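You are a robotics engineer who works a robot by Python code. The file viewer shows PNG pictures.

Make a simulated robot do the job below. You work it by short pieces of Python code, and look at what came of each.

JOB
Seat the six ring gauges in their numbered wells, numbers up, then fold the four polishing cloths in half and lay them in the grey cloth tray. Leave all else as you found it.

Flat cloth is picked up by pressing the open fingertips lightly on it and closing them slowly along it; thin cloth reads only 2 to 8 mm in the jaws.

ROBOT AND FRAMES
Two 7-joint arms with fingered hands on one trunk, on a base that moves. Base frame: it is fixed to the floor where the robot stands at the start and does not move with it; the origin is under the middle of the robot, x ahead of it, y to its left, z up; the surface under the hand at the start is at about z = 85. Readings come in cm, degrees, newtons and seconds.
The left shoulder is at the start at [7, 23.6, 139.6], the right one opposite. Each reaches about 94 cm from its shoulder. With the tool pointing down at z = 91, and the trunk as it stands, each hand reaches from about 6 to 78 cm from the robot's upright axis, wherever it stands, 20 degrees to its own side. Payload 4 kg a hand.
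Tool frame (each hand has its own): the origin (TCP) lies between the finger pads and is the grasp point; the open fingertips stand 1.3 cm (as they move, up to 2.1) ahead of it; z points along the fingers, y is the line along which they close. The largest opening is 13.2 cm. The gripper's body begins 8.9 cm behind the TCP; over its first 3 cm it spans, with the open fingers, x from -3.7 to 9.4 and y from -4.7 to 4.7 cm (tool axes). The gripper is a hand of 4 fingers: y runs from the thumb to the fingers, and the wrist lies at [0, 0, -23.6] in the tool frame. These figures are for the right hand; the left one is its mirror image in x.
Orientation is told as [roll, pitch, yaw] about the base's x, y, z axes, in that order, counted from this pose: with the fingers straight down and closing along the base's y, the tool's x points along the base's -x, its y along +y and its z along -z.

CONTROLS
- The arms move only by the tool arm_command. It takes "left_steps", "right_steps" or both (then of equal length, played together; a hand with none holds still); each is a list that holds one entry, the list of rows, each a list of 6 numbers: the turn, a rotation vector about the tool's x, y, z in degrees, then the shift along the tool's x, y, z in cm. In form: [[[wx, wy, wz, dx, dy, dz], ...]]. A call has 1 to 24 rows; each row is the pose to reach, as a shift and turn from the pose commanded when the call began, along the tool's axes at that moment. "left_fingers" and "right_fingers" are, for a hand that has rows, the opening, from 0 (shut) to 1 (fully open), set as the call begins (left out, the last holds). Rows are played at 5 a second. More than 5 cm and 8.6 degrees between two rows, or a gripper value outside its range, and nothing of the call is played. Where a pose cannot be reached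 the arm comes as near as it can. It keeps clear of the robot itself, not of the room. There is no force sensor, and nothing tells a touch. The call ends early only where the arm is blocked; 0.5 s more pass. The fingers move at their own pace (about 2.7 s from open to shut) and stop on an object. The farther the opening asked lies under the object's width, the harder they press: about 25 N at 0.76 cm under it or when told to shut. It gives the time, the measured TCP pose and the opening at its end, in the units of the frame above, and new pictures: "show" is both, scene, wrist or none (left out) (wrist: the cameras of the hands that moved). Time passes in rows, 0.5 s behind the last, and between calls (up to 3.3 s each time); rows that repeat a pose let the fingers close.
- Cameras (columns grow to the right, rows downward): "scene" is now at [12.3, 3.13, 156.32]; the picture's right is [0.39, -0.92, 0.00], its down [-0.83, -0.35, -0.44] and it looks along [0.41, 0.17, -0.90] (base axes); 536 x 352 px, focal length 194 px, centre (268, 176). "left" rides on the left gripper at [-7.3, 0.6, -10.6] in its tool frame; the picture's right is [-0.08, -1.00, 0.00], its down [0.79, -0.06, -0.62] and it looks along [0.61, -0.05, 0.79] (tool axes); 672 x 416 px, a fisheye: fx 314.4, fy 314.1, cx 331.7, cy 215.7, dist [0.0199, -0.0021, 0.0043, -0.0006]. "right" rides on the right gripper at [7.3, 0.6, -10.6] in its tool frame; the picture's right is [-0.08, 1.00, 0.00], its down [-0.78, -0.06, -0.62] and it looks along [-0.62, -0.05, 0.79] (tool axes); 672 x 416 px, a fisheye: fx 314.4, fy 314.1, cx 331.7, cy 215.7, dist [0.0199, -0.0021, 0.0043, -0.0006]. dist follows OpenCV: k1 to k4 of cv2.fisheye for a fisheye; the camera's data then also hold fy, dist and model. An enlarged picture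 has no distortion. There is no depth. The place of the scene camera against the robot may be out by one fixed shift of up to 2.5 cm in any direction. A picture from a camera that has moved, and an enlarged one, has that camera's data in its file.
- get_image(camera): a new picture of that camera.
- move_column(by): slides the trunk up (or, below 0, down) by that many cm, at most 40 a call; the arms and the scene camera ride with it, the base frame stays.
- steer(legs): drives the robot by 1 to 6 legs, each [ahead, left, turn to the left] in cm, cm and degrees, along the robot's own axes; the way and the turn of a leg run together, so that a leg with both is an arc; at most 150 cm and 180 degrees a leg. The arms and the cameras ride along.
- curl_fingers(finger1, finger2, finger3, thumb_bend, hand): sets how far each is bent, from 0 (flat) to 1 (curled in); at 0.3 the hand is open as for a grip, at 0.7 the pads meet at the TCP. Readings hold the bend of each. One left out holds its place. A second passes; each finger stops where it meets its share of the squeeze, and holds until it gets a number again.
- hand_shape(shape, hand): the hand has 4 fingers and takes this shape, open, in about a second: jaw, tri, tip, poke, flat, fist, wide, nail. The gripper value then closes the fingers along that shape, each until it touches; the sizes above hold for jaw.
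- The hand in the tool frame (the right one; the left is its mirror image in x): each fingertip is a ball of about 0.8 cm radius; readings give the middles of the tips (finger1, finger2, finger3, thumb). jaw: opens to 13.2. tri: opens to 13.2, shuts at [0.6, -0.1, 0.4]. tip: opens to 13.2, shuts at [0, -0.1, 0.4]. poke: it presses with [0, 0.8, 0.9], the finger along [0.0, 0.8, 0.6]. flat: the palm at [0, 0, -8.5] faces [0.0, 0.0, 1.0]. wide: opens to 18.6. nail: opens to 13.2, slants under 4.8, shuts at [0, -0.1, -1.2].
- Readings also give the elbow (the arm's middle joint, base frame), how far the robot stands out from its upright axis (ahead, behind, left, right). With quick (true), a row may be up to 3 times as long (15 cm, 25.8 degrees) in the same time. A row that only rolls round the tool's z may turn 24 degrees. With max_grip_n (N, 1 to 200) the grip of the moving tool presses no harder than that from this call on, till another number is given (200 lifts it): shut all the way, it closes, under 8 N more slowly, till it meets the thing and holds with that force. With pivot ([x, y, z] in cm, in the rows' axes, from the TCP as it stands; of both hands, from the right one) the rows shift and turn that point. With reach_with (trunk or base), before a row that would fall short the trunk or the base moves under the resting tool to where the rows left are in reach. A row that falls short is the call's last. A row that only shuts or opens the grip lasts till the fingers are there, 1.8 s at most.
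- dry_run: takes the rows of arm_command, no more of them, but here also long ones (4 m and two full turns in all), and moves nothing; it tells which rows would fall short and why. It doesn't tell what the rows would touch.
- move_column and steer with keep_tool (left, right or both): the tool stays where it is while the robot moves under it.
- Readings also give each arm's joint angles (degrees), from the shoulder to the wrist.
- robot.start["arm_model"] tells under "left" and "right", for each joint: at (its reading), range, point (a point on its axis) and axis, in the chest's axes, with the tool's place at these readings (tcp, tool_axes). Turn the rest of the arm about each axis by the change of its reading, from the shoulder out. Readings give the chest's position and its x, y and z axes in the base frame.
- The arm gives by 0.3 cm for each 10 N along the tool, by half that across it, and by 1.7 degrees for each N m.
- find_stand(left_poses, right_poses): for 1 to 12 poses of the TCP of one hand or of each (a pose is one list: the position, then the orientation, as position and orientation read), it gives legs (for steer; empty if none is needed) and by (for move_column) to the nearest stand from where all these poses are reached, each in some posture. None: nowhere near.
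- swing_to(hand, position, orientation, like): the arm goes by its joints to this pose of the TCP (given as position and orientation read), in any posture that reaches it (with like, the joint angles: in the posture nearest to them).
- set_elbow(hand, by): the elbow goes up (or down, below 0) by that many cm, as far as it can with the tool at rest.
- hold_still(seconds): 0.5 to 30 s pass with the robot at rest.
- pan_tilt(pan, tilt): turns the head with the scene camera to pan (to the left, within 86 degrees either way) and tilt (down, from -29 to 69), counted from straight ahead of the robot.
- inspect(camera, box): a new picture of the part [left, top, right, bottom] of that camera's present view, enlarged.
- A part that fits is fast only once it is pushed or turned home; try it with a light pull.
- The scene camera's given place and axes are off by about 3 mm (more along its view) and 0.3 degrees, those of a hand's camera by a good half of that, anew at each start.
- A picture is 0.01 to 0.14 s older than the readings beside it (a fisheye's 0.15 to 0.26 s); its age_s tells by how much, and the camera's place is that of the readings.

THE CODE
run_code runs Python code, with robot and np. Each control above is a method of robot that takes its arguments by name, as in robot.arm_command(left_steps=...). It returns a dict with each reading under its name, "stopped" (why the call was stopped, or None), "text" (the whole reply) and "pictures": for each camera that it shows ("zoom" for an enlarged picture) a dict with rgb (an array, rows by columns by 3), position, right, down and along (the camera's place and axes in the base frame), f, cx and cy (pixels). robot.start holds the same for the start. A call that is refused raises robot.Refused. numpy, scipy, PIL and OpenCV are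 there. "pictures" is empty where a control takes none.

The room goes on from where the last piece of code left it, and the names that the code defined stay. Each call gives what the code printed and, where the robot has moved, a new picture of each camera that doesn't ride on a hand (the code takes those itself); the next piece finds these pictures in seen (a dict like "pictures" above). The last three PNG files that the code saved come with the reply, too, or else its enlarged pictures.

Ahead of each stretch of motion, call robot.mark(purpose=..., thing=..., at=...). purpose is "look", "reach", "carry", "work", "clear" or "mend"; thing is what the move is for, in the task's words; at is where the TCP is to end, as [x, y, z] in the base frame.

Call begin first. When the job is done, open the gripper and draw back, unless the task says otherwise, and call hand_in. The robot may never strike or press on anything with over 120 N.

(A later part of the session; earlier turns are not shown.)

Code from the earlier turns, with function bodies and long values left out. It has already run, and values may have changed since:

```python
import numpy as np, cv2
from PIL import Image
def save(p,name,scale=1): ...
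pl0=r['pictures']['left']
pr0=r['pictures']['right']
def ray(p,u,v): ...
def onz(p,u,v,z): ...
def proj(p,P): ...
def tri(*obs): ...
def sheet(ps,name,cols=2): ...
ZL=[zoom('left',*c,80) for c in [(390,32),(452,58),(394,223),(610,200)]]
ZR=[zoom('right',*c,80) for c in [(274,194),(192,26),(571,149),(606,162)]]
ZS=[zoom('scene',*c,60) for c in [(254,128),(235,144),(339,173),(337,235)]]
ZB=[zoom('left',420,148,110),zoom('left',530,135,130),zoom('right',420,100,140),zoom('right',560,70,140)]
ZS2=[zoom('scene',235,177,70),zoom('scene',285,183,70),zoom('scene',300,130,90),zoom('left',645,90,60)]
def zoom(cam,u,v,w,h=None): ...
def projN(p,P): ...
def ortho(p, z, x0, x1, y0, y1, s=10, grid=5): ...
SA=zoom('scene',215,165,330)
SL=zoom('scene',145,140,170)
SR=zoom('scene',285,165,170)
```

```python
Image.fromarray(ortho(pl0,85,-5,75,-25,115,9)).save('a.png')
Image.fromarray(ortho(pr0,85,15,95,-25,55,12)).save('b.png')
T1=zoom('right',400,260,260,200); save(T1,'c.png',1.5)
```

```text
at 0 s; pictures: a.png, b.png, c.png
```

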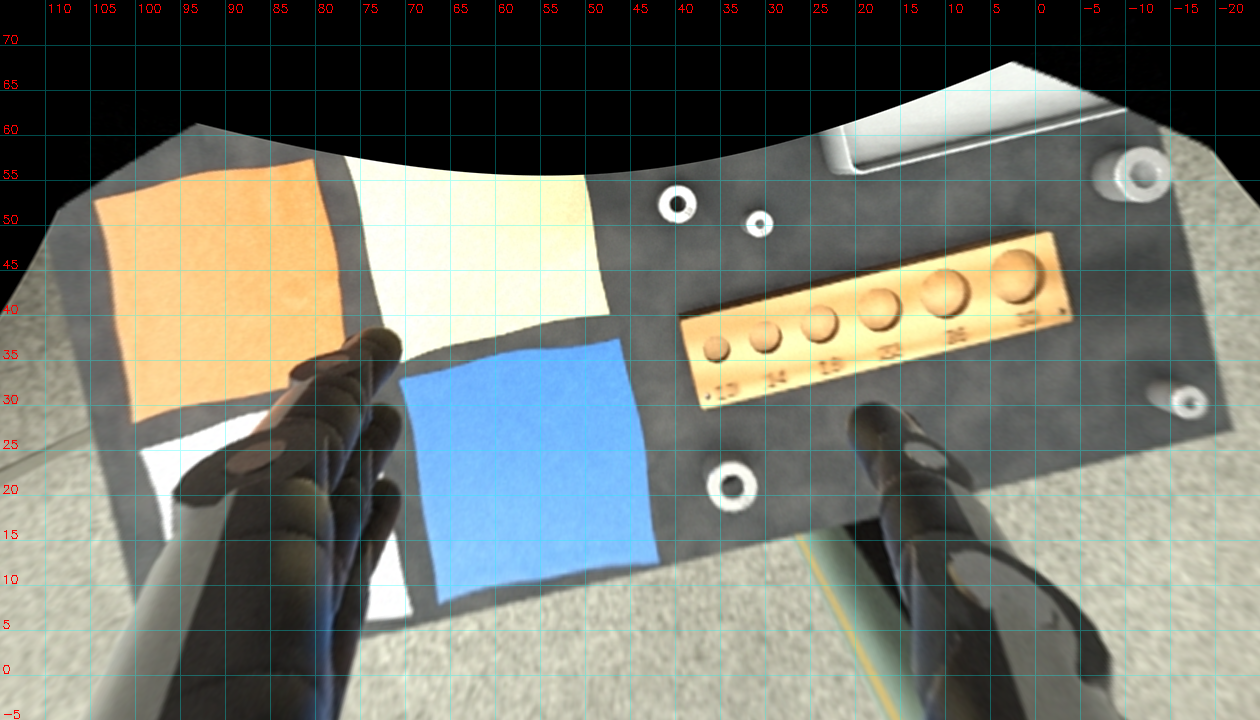

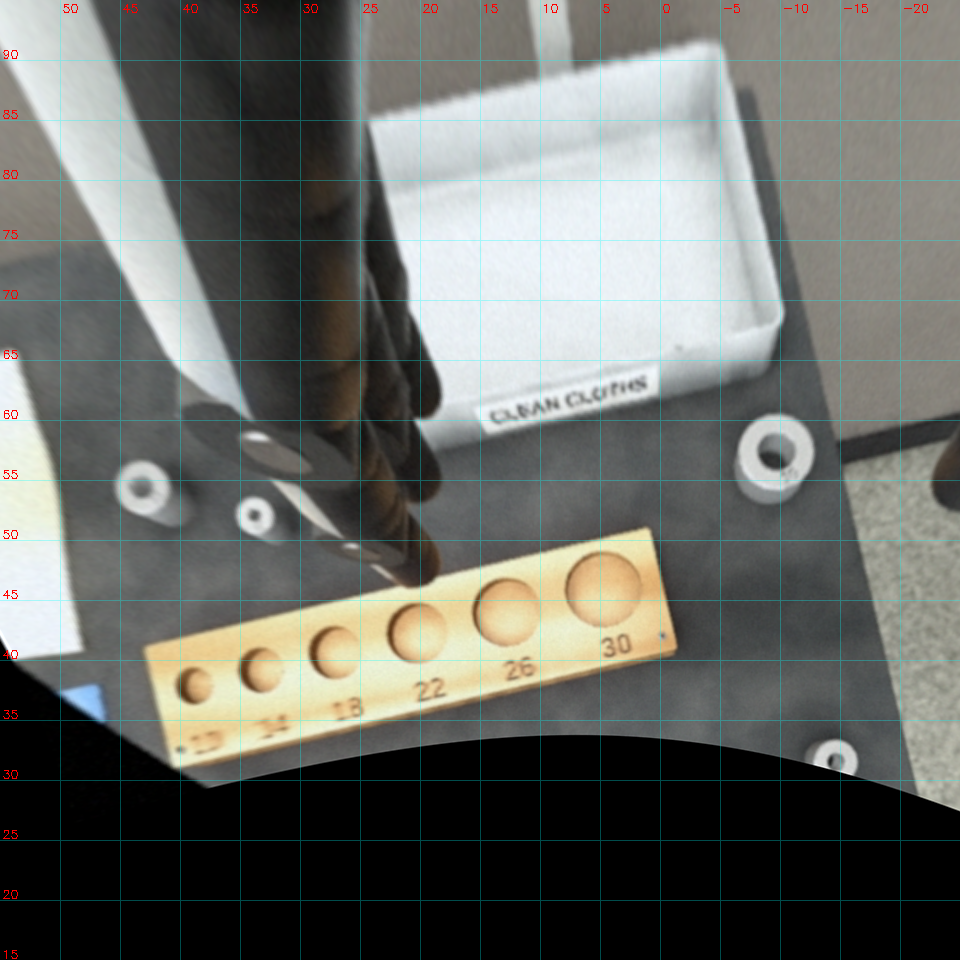

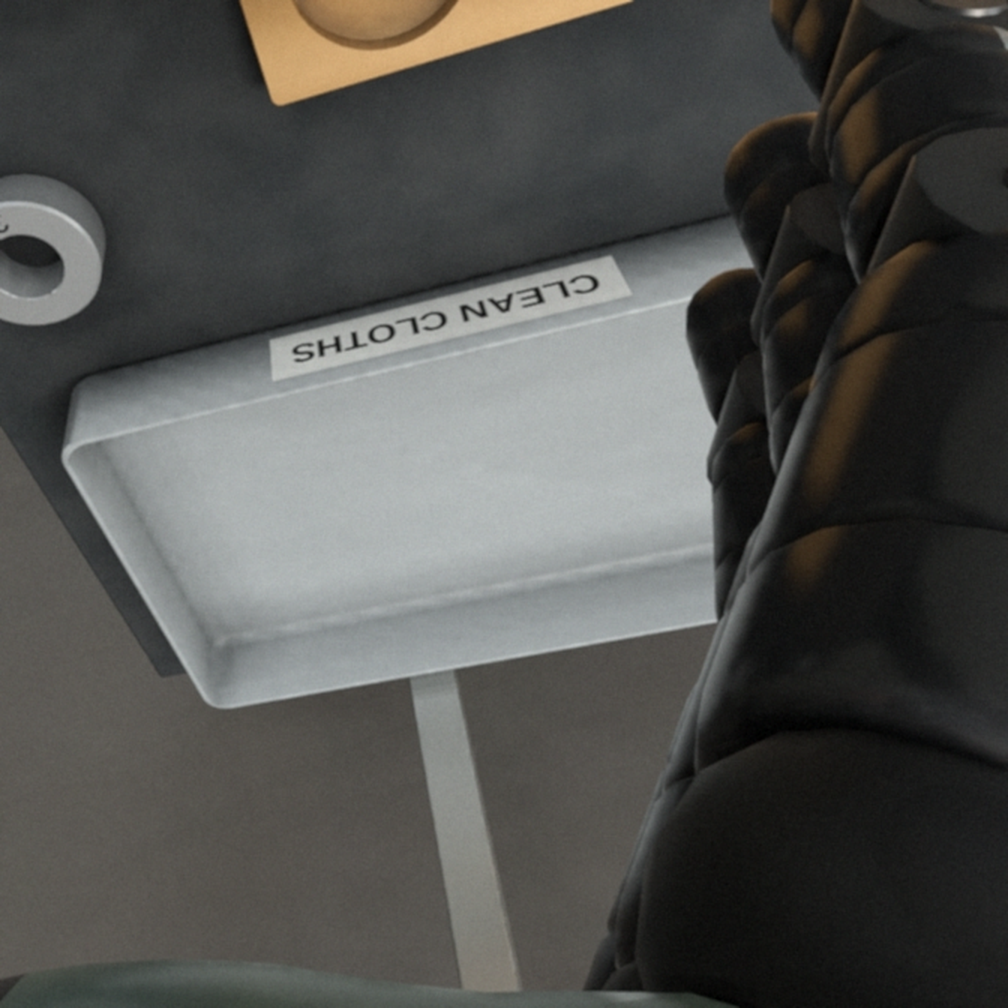

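```python
from scipy.ndimage import map_coordinates, gaussian_filter1d
from scipy.optimize import least_squares
def gray(p): return np.asarray(p['rgb']).astype(float).mean(2)
def fitcirc(p,z,c,r,dr=0.35,sign=0,angs=None,iters=3,img=None,fixr=False,tol=0.03):
    g=gray(p) if img is None else img
    c=np.array(c[:2],float)
    A=np.radians(np.arange(0,360,4) if angs is None else np.array(angs))
    for it in range(iters):
        rs=np.arange(r-dr,r+dr,0.005)
        P=np.stack([c[0]+np.outer(np.cos(A),rs),c[1]+np.outer(np.sin(A),rs),np.full((len(A),len(rs)),z)],-1)
        u,v=projN(p,P)
        ok=(u.min(1)>1)&(u.max(1)<g.shape[1]-2)&(v.min(1)>1)&(v.max(1)<g.shape[0]-2)
        I=map_coordinates(g,[v-0.5*0,u-0.5*0],order=1,mode='nearest')
        D=gaussian_filter1d(I,3,axis=1,order=1,mode='nearest')
        S=np.abs(D) if sign==0 else D*sign
        k=S.argmax(1); w=S.max(1)
        pts=P[np.arange(len(A)),k,:2]
        ok&=w>0.15*np.median(w[ok])
        pts=pts[ok]
        # ransac
        best=None
        rng=np.random.default_rng(0)
        for _ in range(300):
            i=rng.choice(len(pts),3,replace=False);q=pts[i]
            M=np.c_[2*q,np.ones(3)]
            try: s=np.linalg.solve(M,(q**2).sum(1))
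            except: continue
            cc=s[:2];rr=np.sqrt(max(s[2]+cc@cc,0))
            if abs(rr-r)>(0.06 if fixr else dr): continue
            n=(np.abs(np.linalg.norm(pts-cc,axis=1)-rr)<tol)
            if best is None or n.sum()>best.sum(): best=n
        q=pts[best]
        if fixr:
            f=least_squares(lambda x:np.linalg.norm(q-x,axis=1)-r,c); c=f.x
        else:
            f=least_squares(lambda x:np.linalg.norm(q-x[:2],axis=1)-x[2],[*c,r]); c=f.x[:2];r=f.x[2]
        dr=max(dr*0.6,0.1)
    return np.round(c,3),round(r,3),int(best.sum()),len(A)
def drawc(p,z,c,r,im=None,col=(255,0,0)):
    if im is None: im=np.ascontiguousarray(np.asarray(p['rgb']).astype(np.uint8).copy())
    A=np.radians(np.arange(0,360,3)); u,v=projN(p,np.stack([c[0]+r*np.cos(A),c[1]+r*np.sin(A),np.full(len(A),z)],-1))
    for a,b in zip(u,v): cv2.circle(im,(int(round(a)),int(round(b))),1,col,-1)
    return im
ims=[]
for nm,p,uv,r0 in [('18',ZL[0],(319,366),2.0),('10',ZL[1],(314,373),1.35),('26',ZL[2],(338,349),2.6),('30',ZR[0],(341,389),2.9),('14',ZR[1],(322,199),1.7),('22',ZS[0],(276,173),2.3)]:
    c0=onz(p,*uv,87.55)
    rb=int(nm)/20
    b=fitcirc(p,87.55,c0,rb,0.2)
    o=fitcirc(p,87.55,b[0],r0,0.25,sign=-1)
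    print(nm,'bore',b,'outer',o)
    ims.append(drawc(p,87.55,o[0],o[1],drawc(p,87.55,b[0],b[1])))
sheet(ims,'a.png',3)
W0={10:(37.41,35.98),14:(38.64,30.87),18:(40.01,25.19),22:(41.49,18.87),26:(43.14,11.98),30:(44.95,4.48)}
ims=[None]*4
for n,ks in [(10,(0,3)),(14,(0,3)),(18,(1,3)),(22,(1,3)),(26,(1,2)),(30,(1,2))]:
    for k in ks:
        f=fitcirc(ZB[k],87.55,W0[n],1.5+(n-10)*0.078,0.4,sign=1)
        print(n,k,f); ims[k]=drawc(ZB[k],87.55,f[0],f[1],ims[k])
sheet(ims,'b.png')
```

```text
18 bore (array([52.418, 40.085]), np.float64(0.903), 81, 90) outer (array([52.375, 40.069]), np.float64(1.911), 70, 90)
10 bore (array([50.327, 31.478]), np.float64(0.517), 88, 90) outer (array([50.364, 31.511]), np.float64(1.386), 86, 90)
26 bore (array([22.794, 34.316]), np.float64(1.307), 78, 90) outer (array([22.885, 34.327]), np.float64(2.574), 89, 90)
30 bore (array([55.731, -8.925]), np.float64(1.495), 90, 90) outer (array([55.68 , -8.901]), np.float64(2.888), 88, 90)
14 bore (array([ 31.72 , -13.563]), np.float64(0.722), 74, 90) outer (array([ 31.75 , -13.498]), np.float64(1.689), 87, 90)
22 bore (array([63.71 , 31.418]), np.float64(1.103), 88, 90) outer (array([63.647, 31.381]), np.float64(2.296), 82, 90)
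10 0 (array([37.232, 35.989]), np.float64(1.461), 90, 90)
10 3 (array([37.588, 36.03 ]), np.float64(1.466), 90, 90)
14 0 (array([38.469, 30.877]), np.float64(1.76), 90, 90)
14 3 (array([38.809, 30.873]), np.float64(1.765), 89, 90)
18 1 (array([39.87 , 25.195]), np.float64(2.053), 77, 90)
18 3 (array([40.166, 25.132]), np.float64(2.064), 90, 90)
22 1 (array([41.386, 18.914]), np.float64(2.355), 90, 90)
22 3 (array([41.663, 18.808]), np.float64(2.362), 90, 90)
26 1 (array([43.051, 12.046]), np.float64(2.656), 88, 90)
26 2 (array([43.303, 11.914]), np.float64(2.667), 90, 90)
30 1 (array([44.856,  4.585]), np.float64(2.957), 86, 90)
30 2 (array([45.074,  4.433]), np.float64(2.965), 90, 90)
at 0 s; pictures: b.png
```

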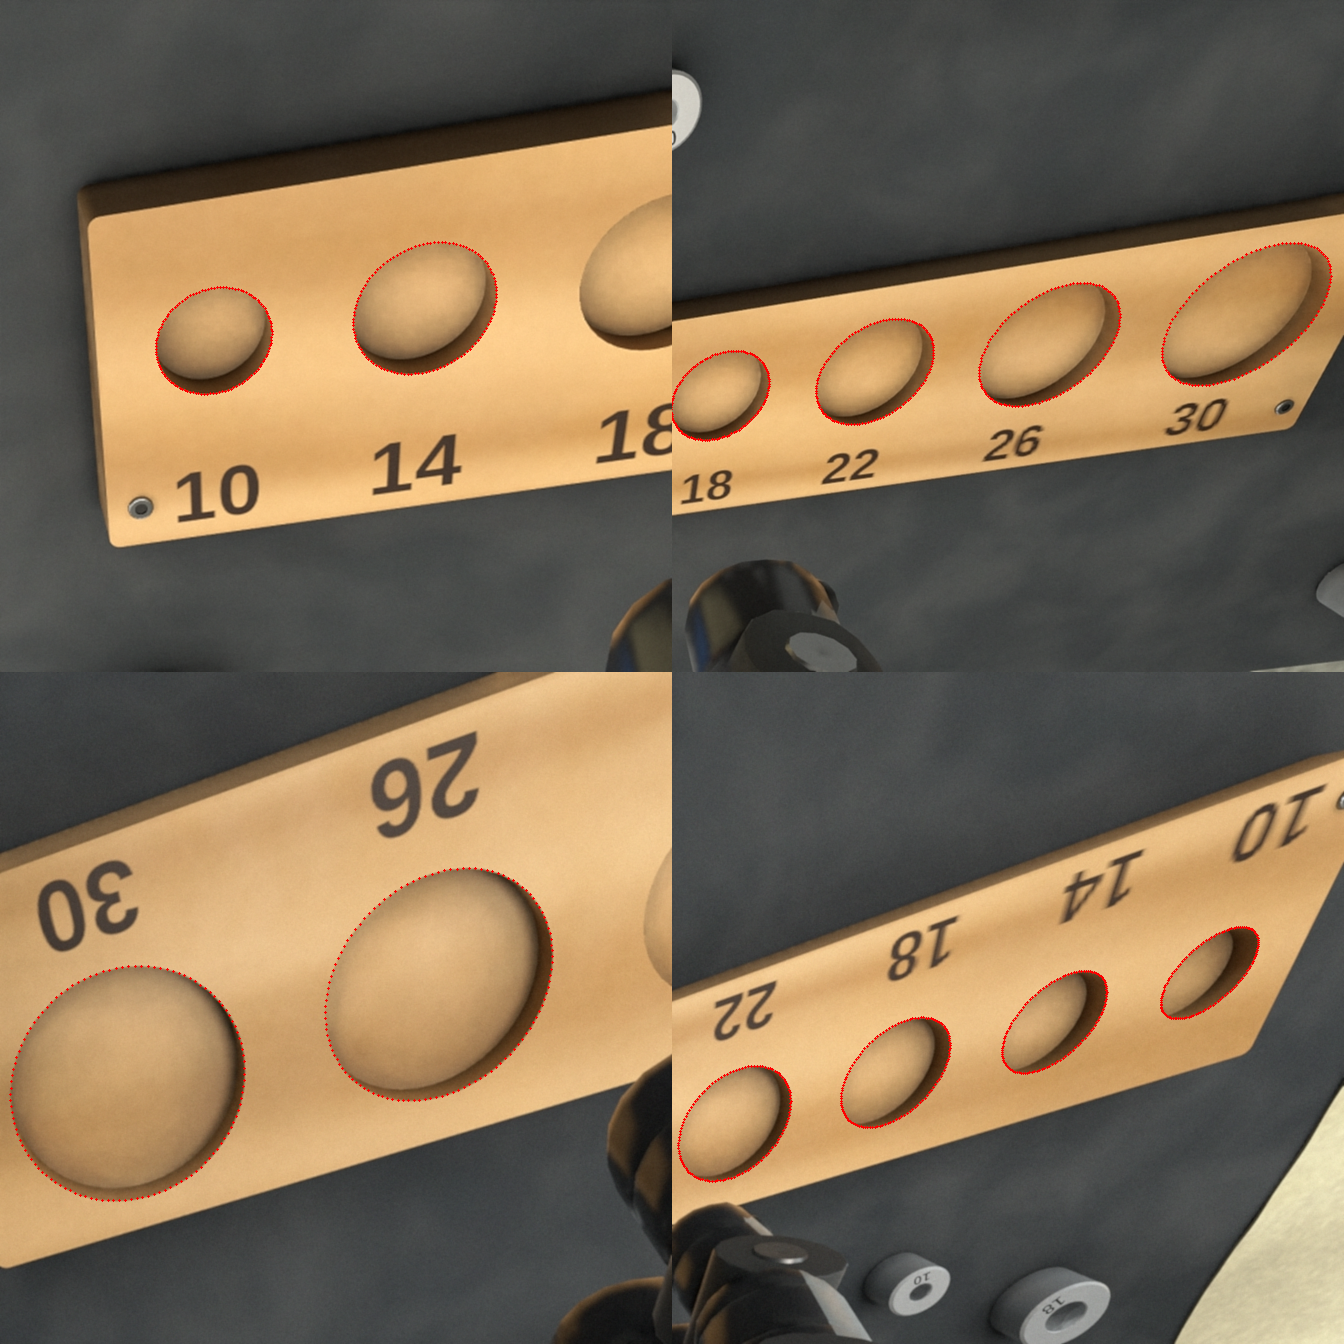

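```python
# ring height: bore-bottom edge & outer-bottom edge
c30=np.array([55.70,-8.91])
for uv in [(368,392),(300,368),(420,378)]:
    zs=np.arange(84,87,0.01); d=[abs(np.linalg.norm(onz(ZR[0],*uv,z)[:2]-c30)-1.5) for z in zs]; print('bore bottom',zs[np.argmin(d)],min(d))
for uv in [(338,161),(250,180),(450,195)]:
    zs=np.arange(84,86.5,0.01); d=[abs(np.linalg.norm(onz(ZR[0],*uv,z)[:2]-c30)-2.9) for z in zs]; print('outer bottom',zs[np.argmin(d)],min(d))
c=np.array([22.84,34.32])
for uv in [(333,861-672)]:
    zs=np.arange(84,86.5,0.01); d=[abs(np.linalg.norm(onz(ZL[2],*uv,z)[:2]-c)-2.6) for z in zs]; print('26 outer bottom',zs[np.argmin(d)],min(d))
# well depth
for p,c,r,uv in [(ZB[0],(37.232,35.989),1.46,(215,379)),(ZB[0],(38.469,30.877),1.76,(440,352)),(ZB[3],(38.809,30.873),1.76,(1082-672,1015-672))]:
    zs=np.arange(86,87.5,0.01); d=[abs(np.linalg.norm(onz(p,*uv,z)[:2]-c)-r) for z in zs]; print('well floor',zs[np.argmin(d)],min(d))
from scipy.spatial.transform import Rotation as Rot
R0=np.diag([-1.,1,-1])
def RofO(o): return Rot.from_euler('xyz',o,degrees=True).as_matrix()@R0
def OofR(R): return Rot.from_matrix(R@R0.T).as_euler('xyz',degrees=True)
TH=13.5; U=np.array([np.cos(np.radians(TH)),np.sin(np.radians(TH)),0]); V=np.array([-U[1],U[0],0]); Zv=np.array([0,0,1.])
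YAW=90+TH
st=robot.start
def rowto(p0,R0_,p,R):
    return [*np.degrees(Rot.from_matrix(R0_.T@R).as_rotvec()),*(R0_.T@(np.array(p)-p0))]
def dry(hand,pts,o=None):
    p0=np.array(st[hand+'_position']);Rr=RofO(st[hand+'_orientation'])
    rows=[[float(x) for x in rowto(p0,Rr,p,RofO(o or [0,0,YAW]))] for p in pts]
    r=robot.dry_run(**{hand+'_steps':[rows]}); print(hand,r['text'])
dry('right',[(55.7,-8.9,93),(55.7,-8.9,87.3),(50,0,94),(45,4.5,89),(40,-5,95),(31.7,-13.5,87.3),(35,10,96),(38.7,30.9,94),(38.7,30.9,89)])
dry('left',[(22.8,34.3,95),(22.8,34.3,87.3),(35,22,95),(43.1,12,89),(63.7,31.4,95),(63.7,31.4,87.3),(41.5,18.9,89),(52.5,40,87.3),(37.4,36,89)])
```

```text
bore bottom 85.51000000000077 0.00030650661317599415
bore bottom 85.49000000000076 0.00214619485461065
bore bottom 85.50000000000077 0.0007940009824241034
outer bottom 85.58000000000081 0.0004905009671043459
outer bottom 85.54000000000079 0.0013565095447205522
outer bottom 85.68000000000086 0.0017468165590743823
26 outer bottom 85.5500000000008 0.0008975693885164837
well floor 86.83000000000042 0.0011867627901416267
well floor 86.87000000000045 0.0012400445169578056
well floor 86.7900000000004 0.004921044451724699
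right right hand would fall short: row 8, 9 (row 8: the arm would meet the robot's body; short by 10.3 cm and 0.0 degrees; no clear posture reaches the last pose from here; it does with the base 0.0 cm ahead and 10.0 to the left and the trunk moved by -15.0; it does with the tool turned by [29.0, 7.0, 0.0] degrees about the base axes; with reach_with the robot looks for a place from which the rows are in reach)
right fingertips at the last pose, as now bent (base frame): [[32.0, 26.8, 88.6], [31.4, 29.1, 88.6], [30.9, 31.3, 88.6], [45.9, 32.5, 88.7]]
left left hand would fall short: row 2, 3, 4, 5, 6, 7, 8, 9 (row 2: joint 1 at its end (1 is at the shoulder); short by 3.2 cm and 0.0 degrees; another posture of the arm reaches the last pose; with reach_with the robot looks for a place from which the rows are in reach)
left fingertips at the last pose, as now bent (base frame): [[29.6, 36.4, 88.6], [30.1, 34.2, 88.6], [30.6, 31.9, 88.6], [44.7, 37.7, 88.7]]
at 0 s; pictures: scene
```

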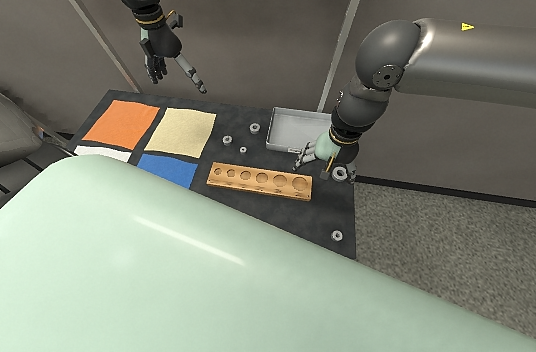

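```python
AM=robot.start['arm_model']
def fk(hand,q,full=False):
    m=AM[hand]; T=np.eye(4); pts=[]
    for i in range(7):
        a=np.array(m['axis'][i]);a/=np.linalg.norm(a);p=np.array(m['point'][i])
        pts.append(T[:3,:3]@p+T[:3,3])
        R=Rot.from_rotvec(a*np.radians(q[i]-m['at'][i])).as_matrix()
        Ti=np.eye(4);Ti[:3,:3]=R;Ti[:3,3]=p-R@p
        T=T@Ti
    P=T[:3,:3]@np.array(m['tcp'])+T[:3,3]; R=T[:3,:3]@np.array(m['tool_axes']).T
    return (P,R,np.array(pts)) if full else (P,R)
def chest(bx=0,by=0,hd=0,z=139.55):
    Rc=Rot.from_euler('z',hd,degrees=True).as_matrix()
    return np.array([bx,by,z])+Rc@np.array([0.78,0.09,0]),Rc
def ik(hand,p,o,ch,q0,wmid=0.02):
    pc,Rc=ch; pt=Rc.T@(np.array(p)-pc); Rt=Rc.T@RofO(o)
    rg=np.array(AM[hand]['range']); mid=rg.mean(1); half=(rg[:,1]-rg[:,0])/2
    def f(q):
        P,R=fk(hand,q)
        return np.r_[(P-pt)*3,np.degrees(Rot.from_matrix(R.T@Rt).as_rotvec())*2,wmid*50*((q-mid)/half)**3,(q-q0)*0.001]
    s=least_squares(f,np.clip(q0,rg[:,0]+.1,rg[:,1]-.1),bounds=(rg[:,0],rg[:,1]))
    P,R,pts=fk(hand,s.x,True)
    return np.round(s.x),round(np.linalg.norm(P-pt),2),round(np.degrees(Rot.from_matrix(R.T@Rt).magnitude()),1),np.round(Rc@pts[3]+pc)
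for q in ([0,0,0,2,0,0,0],[45,45,-45,90,-45,0,0]):
    print(np.round(fk('left',q)[0]),np.round(fk('right',q)[0]),np.round(OofR(fk('left',q)[1])),np.round(OofR(fk('right',q)[1])))
def tab(u,v,z): return u*U+v*V+z*Zv
for ch,nm in [(chest(),'start'),(chest(*tab(0,20,0)[:2],13.5),'v20')]:
    print(nm)
    for p in [(22.8,34.3,87.3),(43.1,12,89),(63.7,31.4,87.3),(41.5,18.9,89),(52.5,40,87.3),(37.4,36,89),(31.7,-13.5,87.3)]:
        print('L',p,ik('left',p,[0,0,YAW],ch,np.array([40,40,-60,80,-40,0,0.])))
    for p in [(55.7,-8.9,87.3),(45,4.5,89),(31.7,-13.5,87.3),(38.7,30.9,89),(43.1,12,89),(63.7,31.4,87.3),(41.5,18.9,89)]:
        print('R',p,ik('right',p,[0,0,YAW],ch,np.array([40,40,-60,80,-40,0,0.])))
```

```text
[  9.  23. -94.] [  9. -24. -94.] [  2.   0. -90.] [  2.   0. -90.]
[ 68.  12. -30.] [ 68. -13. -30.] [ 45.  45. 180.] [ 45. -45.  -0.]
start
L (22.8, 34.3, 87.3) (array([ 21.,  81., -70., 131., -54., -37., -41.]), np.float64(0.0), np.float64(0.0), array([ 11.,  57., 132.]))
L (43.1, 12, 89) (array([  81.,   27., -115.,  104.,  -63.,  -15.,   -1.]), np.float64(0.0), np.float64(0.0), array([ 39.,  37., 133.]))
L (63.7, 31.4, 87.3) (array([  75.,   27., -107.,   46.,  -64.,    6.,  -53.]), np.float64(0.0), np.float64(0.0), array([ 38.,  36., 131.]))
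L (41.5, 18.9, 89) (array([  78.,   40., -113.,  110.,  -64.,  -18.,   -9.]), np.float64(0.0), np.float64(0.0), array([ 35.,  43., 133.]))
L (52.5, 40, 87.3) (array([  72.,   53., -102.,   78.,  -62.,   -5.,  -52.]), np.float64(0.0), np.float64(0.0), array([ 29.,  49., 132.]))
L (37.4, 36, 89) (array([ 63.,  70., -97., 113., -64., -20., -37.]), np.float64(0.0), np.float64(0.0), array([ 20.,  55., 133.]))
L (31.7, -13.5, 87.3) (array([  73.,  -14., -114.,   86.,  -70.,  -15.,   25.]), np.float64(0.0), np.float64(0.0), array([ 38.,  12., 129.]))
R (55.7, -8.9, 87.3) (array([  78.,   14., -111.,   71.,  -64.,   -3.,  -45.]), np.float64(0.0), np.float64(0.0), array([ 41., -29., 131.]))
R (45, 4.5, 89) (array([  80.,   -0., -114.,   83.,  -65.,   -6.,  -20.]), np.float64(0.0), np.float64(0.0), array([ 41., -21., 133.]))
R (31.7, -13.5, 87.3) (array([  74.,   31., -118.,  121.,  -64.,  -29.,  -17.]), np.float64(0.0), np.float64(0.0), array([ 37., -39., 130.]))
R (38.7, 30.9, 89) (array([ 52., -23., -80.,  54., -77., -42., -38.]), np.float64(5.93), np.float64(7.7), array([ 32.,  -7., 121.]))
R (43.1, 12, 89) (array([  77.,  -12., -112.,   72.,  -68.,   -6.,  -18.]), np.float64(0.0), np.float64(0.0), array([ 40., -14., 131.]))
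R (63.7, 31.4, 87.3) (array([  47.,  -23.,  -42.,   34.,  -42.,  -64., -106.]), np.float64(12.35), np.float64(12.9), array([ 32.,  -8., 120.]))
R (41.5, 18.9, 89) (array([  72.,  -23., -108.,   56.,  -72.,   -8.,  -23.]), np.float64(0.01), np.float64(0.0), array([ 36.,  -7., 129.]))
v20
L (22.8, 34.3, 87.3) (array([  76.,   19., -121.,  119.,  -64.,  -28.,    7.]), np.float64(0.0), np.float64(0.0), array([ 26.,  60., 130.]))
L (43.1, 12, 89) (array([  71.,  -23., -105.,   49.,  -73.,   -8.,  -17.]), np.float64(0.01), np.float64(0.0), array([ 29.,  35., 129.]))
L (63.7, 31.4, 87.3) (array([  75.,  -21., -147.,   19.,  -48.,   39.,  -26.]), np.float64(3.8), np.float64(4.1), array([ 30.,  37., 129.]))
L (41.5, 18.9, 89) (array([  78.,  -11., -112.,   71.,  -67.,   -5.,   -7.]), np.float64(0.0), np.float64(0.0), array([ 31.,  43., 131.]))
L (52.5, 40, 87.3) (array([  76.,    5., -110.,   52.,  -65.,    2.,  -41.]), np.float64(0.0), np.float64(0.0), array([ 30.,  52., 130.]))
L (37.4, 36, 89) (array([  82.,   17., -116.,   97.,  -63.,  -11.,  -11.]), np.float64(0.0), np.float64(0.0), array([ 28.,  59., 133.]))
L (31.7, -13.5, 87.3) (array([ 10., -23., -71.,  71.,  -8., -87., -99.]), np.float64(9.87), np.float64(9.7), array([  7.,  30., 109.]))
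R (55.7, -8.9, 87.3) (array([  72.,   54., -102.,   78.,  -62.,   -5.,  -67.]), np.float64(0.0), np.float64(0.0), array([ 35., -23., 132.]))
R (45, 4.5, 89) (array([  77.,   48., -109.,  104.,  -64.,  -15.,  -36.]), np.float64(0.0), np.float64(0.0), array([ 37., -20., 133.]))
R (31.7, -13.5, 87.3) (array([ 24.,  84., -67., 121., -54., -26., -62.]), np.float64(0.0), np.float64(0.0), array([ 20., -34., 134.]))
R (38.7, 30.9, 89) (array([  81.,    5., -115.,   88.,  -64.,   -8.,   -7.]), np.float64(0.0), np.float64(0.0), array([ 41.,   6., 133.]))
R (43.1, 12, 89) (array([  80.,   37., -113.,  104.,  -63.,  -15.,  -25.]), np.float64(0.0), np.float64(0.0), array([ 40., -13., 133.]))
R (63.7, 31.4, 87.3) (array([  75.,  -15., -147.,   18.,  -48.,   40.,  -32.]), np.float64(1.86), np.float64(2.0), array([ 36.,  16., 129.]))
R (41.5, 18.9, 89) (array([  81.,   25., -115.,  101.,  -63.,  -13.,  -16.]), np.float64(0.0), np.float64(0.0), array([ 42.,  -6., 133.]))
at 0 s; pictures: none, as the robot has not moved
```

```python
from scipy.spatial.transform import Slerp
CMD={h:(np.array(st[h+'_position'],float),RofO(st[h+'_orientation'])) for h in ('left','right')}
def sync(h): CMD[h]=(np.array(st[h+'_position'],float),RofO(st[h+'_orientation']))
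def upd(r):
    global st
    if 'left_position' in r: st=r
    return r
def show(h):
    print(h,'pos',st[h+'_position'],'ori',st[h+'_orientation'],'w',st[h+'_grip_width'],'q',st[h+'_joint angles'])
    print('   tips',st[h+'_fingertips'],'bend',st[h+'_bend'],'| cmd',np.round(CMD[h][0],2),np.round(OofR(CMD[h][1]),1))
def polyline(pts,rad):
    pts=[np.array(p,float) for p in pts]; out=[pts[0]]
    for i in range(1,len(pts)-1):
        a,b,c=pts[i-1],pts[i],pts[i+1]
        la,lc=np.linalg.norm(b-a),np.linalg.norm(c-b)
        if la<1e-6 or lc<1e-6: continue
        ra=min(rad,la*(0.7 if i==1 else 0.5)); rc=min(rad,lc*(0.7 if i==len(pts)-2 else 0.5))
        p0=b+(a-b)/la*ra; p2=b+(c-b)/lc*rc
        for t in np.linspace(0,1,12): out.append((1-t)**2*p0+2*t*(1-t)*b+t*t*p2)
    out.append(pts[-1]); return np.array(out)
def ease(n,a=0.25,b=0.3):
    t=(np.arange(400)+.5)/400; v=np.minimum(1,np.minimum(t/a if a>0 else 1+0*t,(1-t)/b if b>0 else 1+0*t))*0.88+0.12
    s=np.r_[0,np.cumsum(v)]; s/=s[-1]
    return np.interp(np.arange(1,n+1)/n,np.linspace(0,1,401),s)
def plan(h,pts,o=None,v=4.5,w=8.2,rad=6,n=None,a=0.25,b=0.3,rot=(0,1),start=None):
    p0,Ra=CMD[h] if start is None else start; Rb=Ra if o is None else RofO(o)
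    L=polyline([p0]+list(pts),rad); d=np.r_[0,np.cumsum(np.linalg.norm(np.diff(L,axis=0),axis=1))]
    rv=Rot.from_matrix(Ra.T@Rb).as_rotvec(); ang=np.degrees(np.linalg.norm(rv))
    for m in (range(1,200) if n is None else [n]):
        s=ease(m,a,b); sr=np.clip((s-rot[0])/(rot[1]-rot[0]),0,1)
        if n is not None or (np.diff(np.r_[0,s]).max()*d[-1]<=v and np.diff(np.r_[0,sr]).max()*ang<=w): break
    return [(np.array([np.interp(x*d[-1],d,L[:,k]) for k in range(3)]),Ra@Rot.from_rotvec(rv*y).as_matrix()) for x,y in zip(s,sr)]
def rows_of(h,poses):
    return [[round(float(x),4) for x in rowto(*CMD[h],p,R)] for p,R in poses]
def play(left=None,right=None,lf=None,rf=None,**kw):
    P={k:list(v) for k,v in (('left',left),('right',right)) if v}
    n=max(len(v) for v in P.values())
    for k in P: P[k]+= [P[k][-1]]*(n-len(P[k]))
    for i in range(0,n,24):
        a={k+'_steps':[rows_of(k,P[k][i:i+24])] for k in P}
        if i==0:
            if lf is not None: a['left_fingers']=float(lf)
            if rf is not None: a['right_fingers']=float(rf)
        r=upd(robot.arm_command(**a,**kw))
        for k in P: CMD[k]=P[k][i:i+24][-1]
        if r['stopped']:
            print('STOPPED',r['stopped']); print(r['text'])
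            for k in P: sync(k)
            return r
    return r
def dryp(left=None,right=None):
    P={k:list(v) for k,v in (('left',left),('right',right)) if v}
    n=max(len(v) for v in P.values())
    for k in P: P[k]+= [P[k][-1]]*(n-len(P[k]))
    idx=np.unique(np.round(np.linspace(0,n-1,min(n,24))).astype(int))
    r=robot.dry_run(**{k+'_steps':[rows_of(k,[P[k][i] for i in idx])] for k in P}); print(n,'rows:',r['text'])
def mark(purpose,thing,at): robot.mark(purpose=purpose,thing=thing,at=[round(float(x),1) for x in at])
def cam(c): return robot.get_image(camera=c)['pictures'][c]
def zoomat(c,P,size):
    p=cam(c); uv=proj(p,P); d=np.linalg.norm(np.array(P)-p['position'])
    w=size/d*p['f']
    return zoom(c,uv[0],uv[1],w,w if c!='scene' else None)
O=[0,0,YAW]
RING={30:(55.7,-8.9),14:(31.72,-13.5),26:(22.85,34.3),22:(63.6,31.45),18:(52.42,40.08),10:(50.35,31.5)}
RR={n:1.4+(n-10)*0.075 for n in RING}
pl=plan('right',[(53,-7.5,101),(55.7,-8.9,94)],O,rot=(0,0.92))
print(len(pl)); dryp(right=pl)
mark('reach','ring gauge 30',(55.7,-8.9,88.3))
r=play(right=pl,rf=0.58); show('right')
pr=cam('right'); z=zoomat('right',(55.7,-8.9,87.5),11); sheet([pr,z],'a.png')
```

```text
19
19 rows: every row is in reach
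right fingertips at the last pose, as now bent (base frame): [[48.9, -13.0, 93.6], [48.4, -10.7, 93.6], [47.9, -8.5, 93.6], [62.9, -7.3, 93.7]]
right pos [55.63, -9.04, 94.15] ori [0.0, -0.1, 103.5] w 7.64 q [95.6, 12.9, -126.8, 83.6, -54.9, 9.0, -31.7]
   tips [[2.24, 4.67, 0.62], [-0.05, 4.62, 0.55], [-2.33, 4.6, 0.52], [-0.05, -4.83, 0.43]] bend [0.47, 0.47, 0.47, 0.47] | cmd [55.7 -8.9 94. ] [  0.    0.  103.5]
at 5 s; pictures: scene, a.png
```

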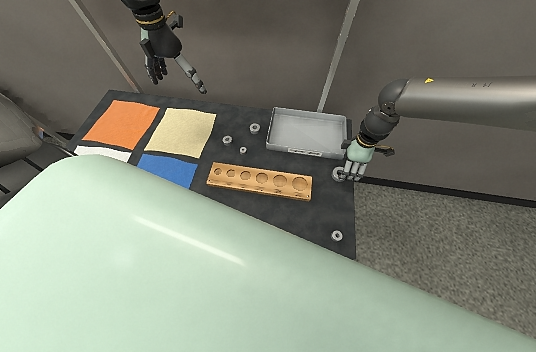

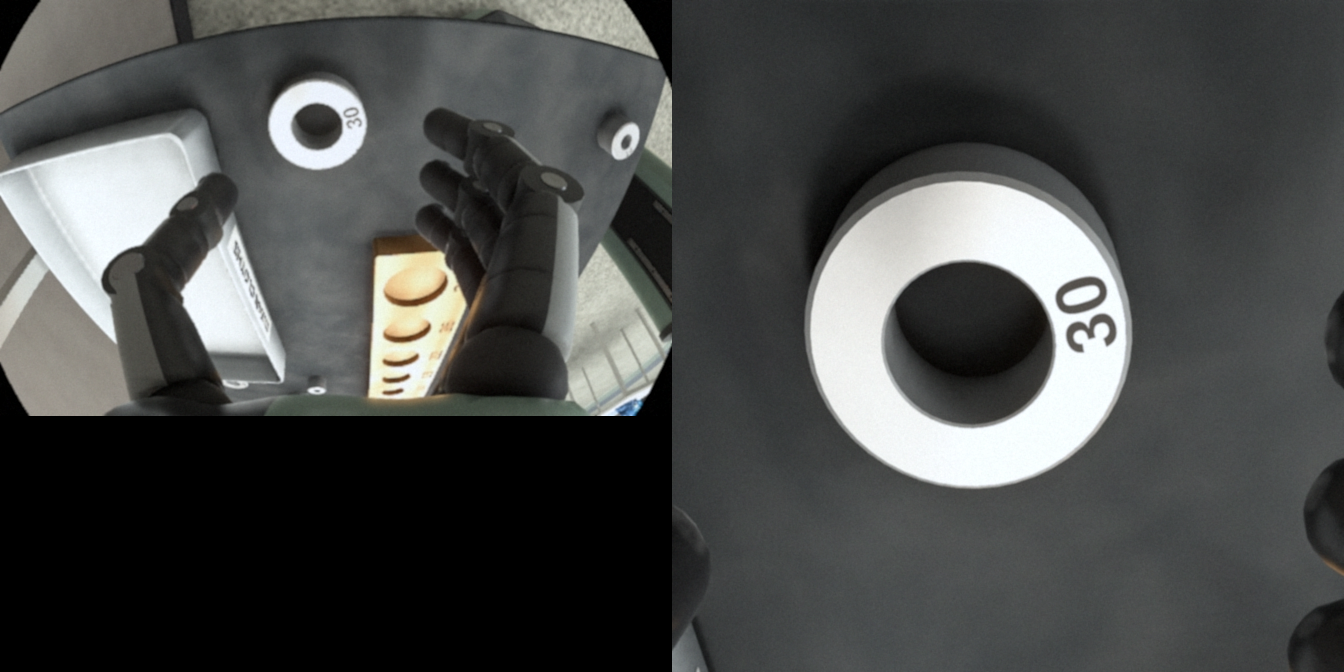

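```python
def rescale(p,z,c,r,rtrue):
    o=np.array(p['position']); P=np.array([c[0],c[1],z]); return o+(P-o)*rtrue/r
g=gray(z)
print(np.round(g[330,125:150]),np.round(g[330,200:220]),np.round(g[330,440:470]))
print(np.round(g[165:190,300]),np.round(g[478:495,300]))
c0=onz(z,297,342,87.5)
b=fitcirc(z,87.5,c0,1.52,0.15,sign=1,tol=0.01); print('bore',b,rescale(z,87.5,b[0],b[1],1.5))
t=fitcirc(z,87.5,b[0],2.8,0.15,sign=-1,tol=0.01); print('top',t,rescale(z,87.5,t[0],t[1],2.8))
im=drawc(z,87.5,t[0],t[1],drawc(z,87.5,b[0],b[1]))
Image.fromarray(im[120:510,110:490]).resize((1140,1170),Image.LANCZOS).save('a.png')
# triangulate with the first view of the same camera
u,v=proj(z,[*b[0],87.5]); u0,v0=proj(ZR[0],[55.71,-8.915,87.55]); print(tri((z,u,v),(ZR[0],u0,v0)))
```

```text
[ 51.  50.  52.  50.  46.  46.  61.  91. 115. 124. 123. 123. 135. 185.
 225. 234. 234. 234. 234. 233. 236. 235. 234. 236. 236.] [239. 236. 236. 238. 237. 238. 237. 238. 233. 216. 183. 166. 153. 129.
 115. 112. 111. 105.  99.  91.] [ 86.  87.  90. 123. 186. 233. 250. 252. 253. 253. 254. 252. 243. 208.
 170. 160. 163. 165. 161. 135.  89.  63.  64.  65.  65.  66.  63.  63.
  62.  62.]
[ 54.  57.  57.  57.  57.  58.  74.  91. 102. 103. 103. 104. 105. 107.
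 102. 110. 154. 208. 228. 228. 228. 229. 228. 230. 229.] [253. 252. 251. 252. 252. 253. 250. 230. 199. 171. 130.  87.  76.  74.
  74.  74.  74.]
bore (array([56.511, -9.2  ]), np.float64(1.543), 63, 90) [56.51793908 -9.39730395 87.98155541]
top (array([56.507, -9.201]), np.float64(2.795), 65, 90) [56.50654741 -9.18833631 87.46908766]
(array([56.38670375, -9.03462721, 86.77652357]), array([0.17, 0.17]))
at 5 s; pictures: a.png
```

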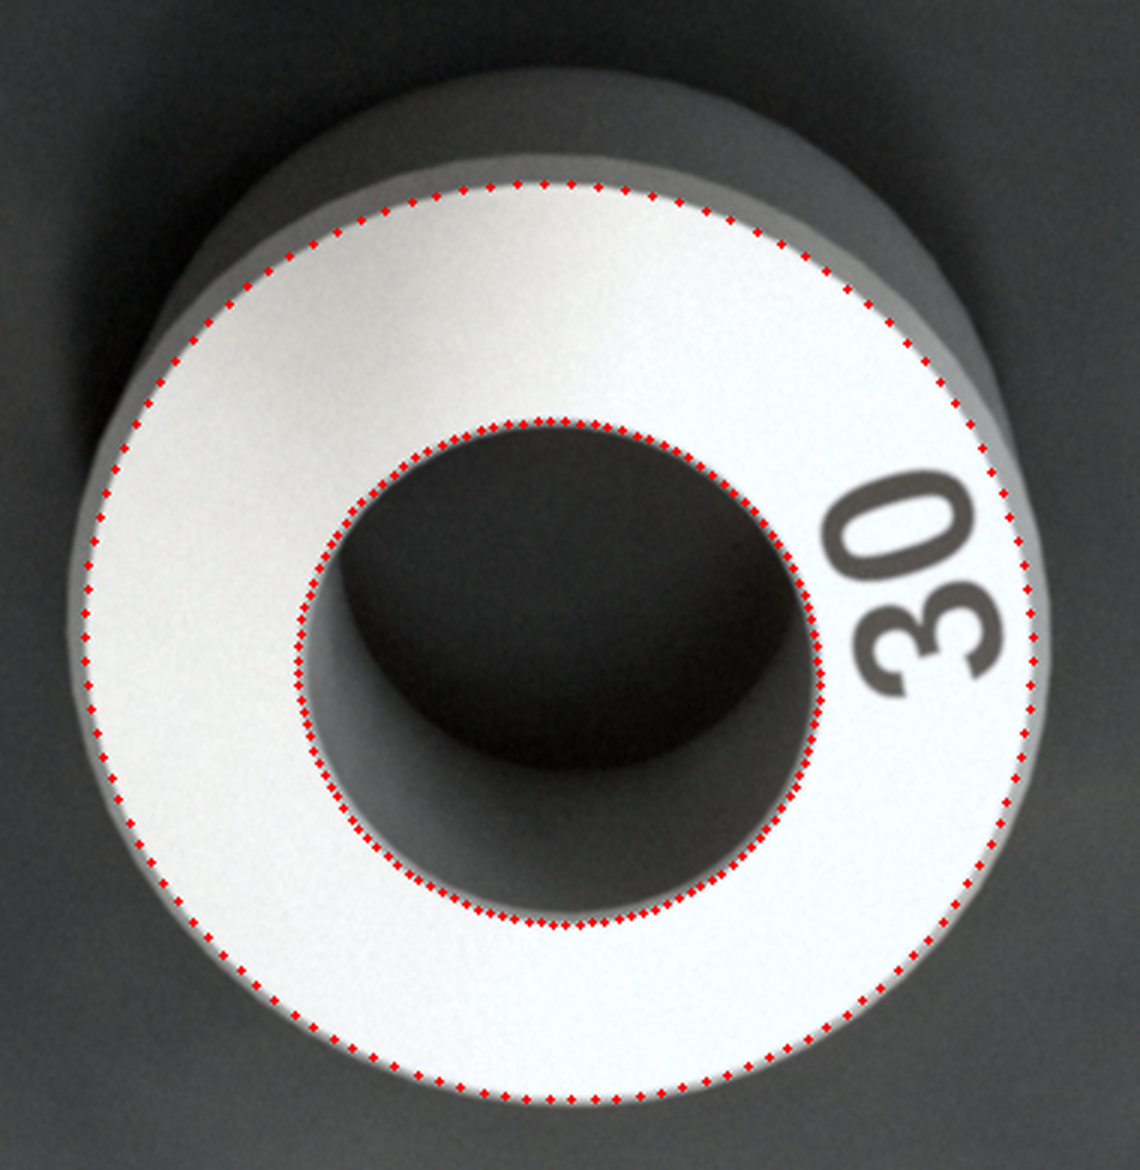

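```python
def tipsW(h):
    p=np.array(st[h+'_position']);R=RofO(st[h+'_orientation']); return [p+R@np.array(t) for t in st[h+'_fingertips']]
def drawball(p,P,r,im):
    d=np.array(P)-p['position']; d/=np.linalg.norm(d); a=np.cross(d,[0,1,0.1]);a/=np.linalg.norm(a);b=np.cross(d,a)
    A=np.radians(np.arange(0,360,8)); u,v=projN(p,np.array(P)+r*(np.outer(np.cos(A),a)+np.outer(np.sin(A),b)))
    for x,y in zip(u,v): cv2.circle(im,(int(round(x)),int(round(y))),1,(255,0,0),-1)
    return im
ims=[]
for T,s in [(tipsW('right')[3],5),(tipsW('right')[1],7)]:
    zz=zoomat('right',T,s); im=np.ascontiguousarray(zz['rgb'].astype(np.uint8).copy())
    im=(255*(im/255.)**0.6).astype(np.uint8)
    for t in tipsW('right'): drawball(zz,t,0.8,im)
    ims.append(im)
sheet(ims,'a.png')
print(pr['position'], RofO(st['right_orientation']).T@(pr['position']-st['right_position']))
print(st['text'])
```

```text
[ 56.76 -16.28 104.78] [  7.28518752   0.59136642 -10.64273125]
time: 5.0
left_position: [47.82, 46.92, 116.69]
left_orientation: [-0.4, 0.2, -0.2]
left_grip_width: 13.18
left_shape: jaw
left_bend: [0.3, 0.3, 0.3, 0.3]
left_fingertips: [[-2.28, 7.38, 0.4], [-0.01, 7.39, 0.51], [2.31, 7.41, 0.48], [0.03, -7.57, 0.4]]
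left_joint angles: [-26.8, 129.7, 10.6, 103.8, -59.5, 28.8, -145.1]
left_elbow: [20.01, 49.91, 158.39]
right_position: [55.63, -9.04, 94.15]
right_orientation: [0.0, -0.1, 103.5]
right_grip_width: 7.64
right_shape: jaw
right_bend: [0.47, 0.47, 0.47, 0.47]
right_fingertips: [[2.24, 4.67, 0.62], [-0.05, 4.62, 0.55], [-2.33, 4.6, 0.52], [-0.05, -4.83, 0.43]]
right_joint angles: [95.6, 12.9, -126.8, 83.6, -54.9, 9.0, -31.7]
right_elbow: [41.41, -28.88, 141.09]
right joints allow a turn about the tool's z of: [220.0, -150.0]
trunk travel left (down, up): [-87.5, 6.5]
robot x, y, heading: [-0.31, 0.12, -0.1]
stands out: [63.0, 29.0, 58.0, 37.0]
chest position: [0.51, 0.18, 139.58]
chest axes: [[1.0, 0.0, -0.0036], [0.0, 1.0, -0.0014], [0.0036, 0.0014, 1.0]]
head pan, tilt: [23.1, 63.5]
at 5 s; pictures: a.png
```

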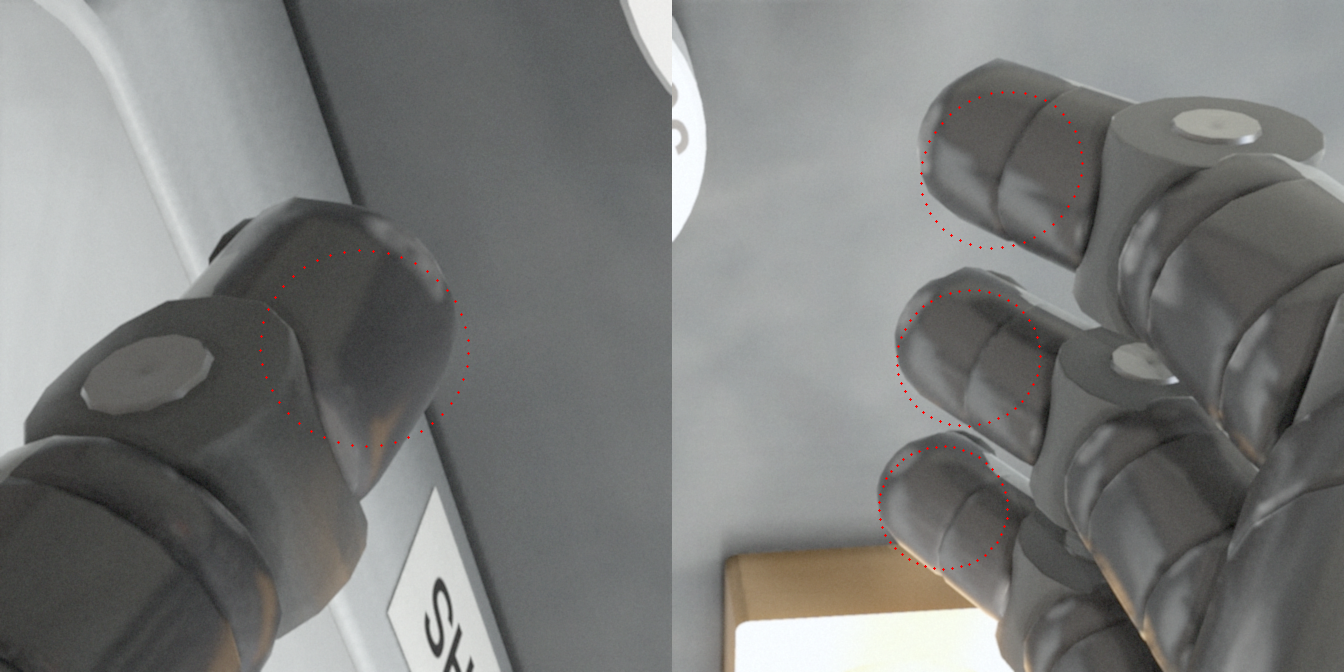

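```python
def off(h): return CMD[h][0]-np.array(st[h+'_position'])
def hold(h,n): return [CMD[h]]*n
Rt=RofO(O)
tgt=np.array([56.51,-9.19,87.47])+0.1*Rt[:,1]-0.1*Rt[:,0]+[0,0,-0.03]
mark('reach','ring gauge 30',tgt)
t=tgt+off('right')
r=play(right=plan('right',[t+[0,0,3],t],v=2.2,rad=2)); show('right')
r=play(right=hold('right',1),rf=0,max_grip_n=15); show('right')
pr=cam('right'); z=zoomat('right',st['right_position'],11); sheet([pr,z],'a.png')
```

```text
right pos [56.35, -9.13, 87.42] ori [0.0, 0.0, 103.5] w 7.64 q [86.2, 10.5, -126.5, 73.0, -53.0, 6.4, -37.5]
   tips [[2.24, 4.67, 0.62], [-0.05, 4.62, 0.55], [-2.33, 4.6, 0.52], [-0.05, -4.83, 0.43]] bend [0.47, 0.47, 0.47, 0.47] | cmd [56.46 -8.98 87.29] [  0.    0.  103.5]
right pos [56.35, -9.1, 87.4] ori [0.0, 0.0, 103.5] w 5.13 q [86.1, 10.4, -126.5, 73.0, -53.0, 6.4, -37.5]
   tips [[2.23, 2.52, 0.5], [0.02, 3.6, 0.49], [-2.34, 3.06, 0.5], [-0.04, -3.78, 0.44]] bend [0.6, 0.53, 0.56, 0.53] | cmd [56.46 -8.98 87.29] [  0.    0.  103.5]
at 8 s; pictures: scene, a.png
```

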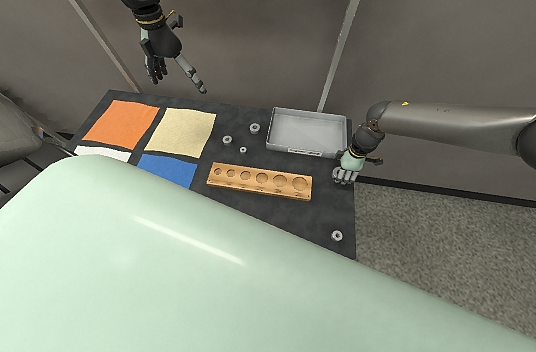

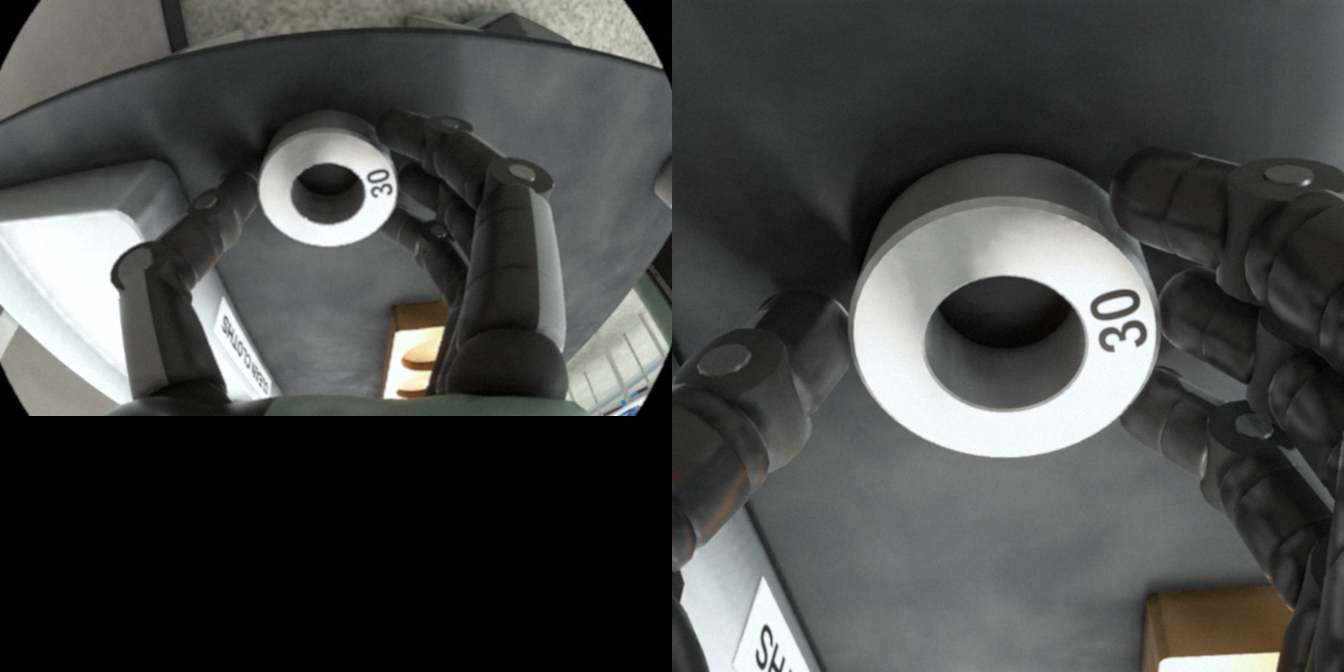

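```python
def basis(n):
    a=np.cross([0,1,0],n);a/=np.linalg.norm(a);return a,np.cross(n,a)
def edgepts(p,c,n,r,dr,sign,g,angs=np.arange(0,360,3),thr=None):
    a,b=basis(n);A=np.radians(angs);rs=np.arange(r-dr,r+dr,0.004)
    P=c+(np.cos(A)[:,None]*a+np.sin(A)[:,None]*b)[:,None,:]*rs[None,:,None]
    u,v=projN(p,P); I=map_coordinates(g,[v,u],order=1,mode='nearest')
    D=gaussian_filter1d(I,3,axis=1,order=1,mode='nearest')*sign
    out=[]
    for i in range(len(A)):
        d=D[i]; 
        if thr is None: k=d.argmax()
        else:
            # first significant edge, coming from the face side
            idx=range(1,len(d)-1) if sign<0 else range(len(d)-2,0,-1)
            k=next((j for j in idx if d[j]>thr*d.max() and d[j]>=d[j-1] and d[j]>=d[j+1]),d.argmax())
        if d[k]>0.4 and 0<k<len(d)-1: out.append((u[i,k],v[i,k]))
    return np.array(out)
def raysN(p,uv):
    return np.array([ray(p,*x) for x in uv])
def fitring(p,num,c0,free=True,dr=0.3):
    g=gray(p); ro=RR[num]-0.1; ri=num/20+0.045; o=np.array(p['position'])
    x=np.array([*c0,0,0],float)
    nn=lambda x:np.array([x[3],x[4],1])/np.linalg.norm([x[3],x[4],1])
    for it,d in enumerate([dr,0.2,0.14,0.12]):
        eo=edgepts(p,x[:3],nn(x),ro,d,-1,g,thr=None if it<1 else 0.35); ei=edgepts(p,x[:3],nn(x),ri,min(d,0.25),1,g,thr=None if it<1 else 0.35)
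        do,di=raysN(p,eo),raysN(p,ei)
        def f(x):
            n=nn(x);res=[]
            for dd,r in ((do,ro),(di,ri)):
                t=((x[:3]-o)@n)/(dd@n); res.append(np.linalg.norm(o+dd*t[:,None]-x[:3],axis=1)-r)
            return np.r_[res[0],res[1],x[3:]*(0.02 if (free and it>0) else 100)]
        s=least_squares(f,x,loss='cauchy',f_scale=0.03 if it==0 else 0.008); x=s.x
    res=f(x)
    return x[:3],nn(x),round(float(np.mean(np.abs(res)<0.015)),2)
def totool(h,P): return RofO(st[h+'_orientation']).T@(np.array(P)-np.array(st[h+'_position']))
def ringimg(p,num,c,n):
    im=np.ascontiguousarray(p['rgb'].astype(np.uint8).copy()); a,b=basis(n);A=np.radians(np.arange(0,360,4))
    for cc,r,col in ((c,RR[num]-0.1,(255,0,0)),(c,num/20+0.045,(255,0,0)),(c-n*2.0,RR[num],(0,255,0))):
        u,v=projN(p,cc+r*(np.outer(np.cos(A),a)+np.outer(np.sin(A),b)))
        for x,y in zip(u,v): cv2.circle(im,(int(round(x)),int(round(y))),1,col,-1)
    return im
c,n,q=fitring(z,30,onz(z,333,343,87.45)); print(c,np.degrees(n[:2]),q,'tool',totool('right',c))
Image.fromarray(ringimg(z,30,c,n)).save('a.png')
```

```text
[56.47559745 -9.18199681 87.52525512] [-0.53281295  0.30287819] 0.79 tool [ 0.10905137 -0.10298541 -0.12525512]
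at 8 s; pictures: a.png
```

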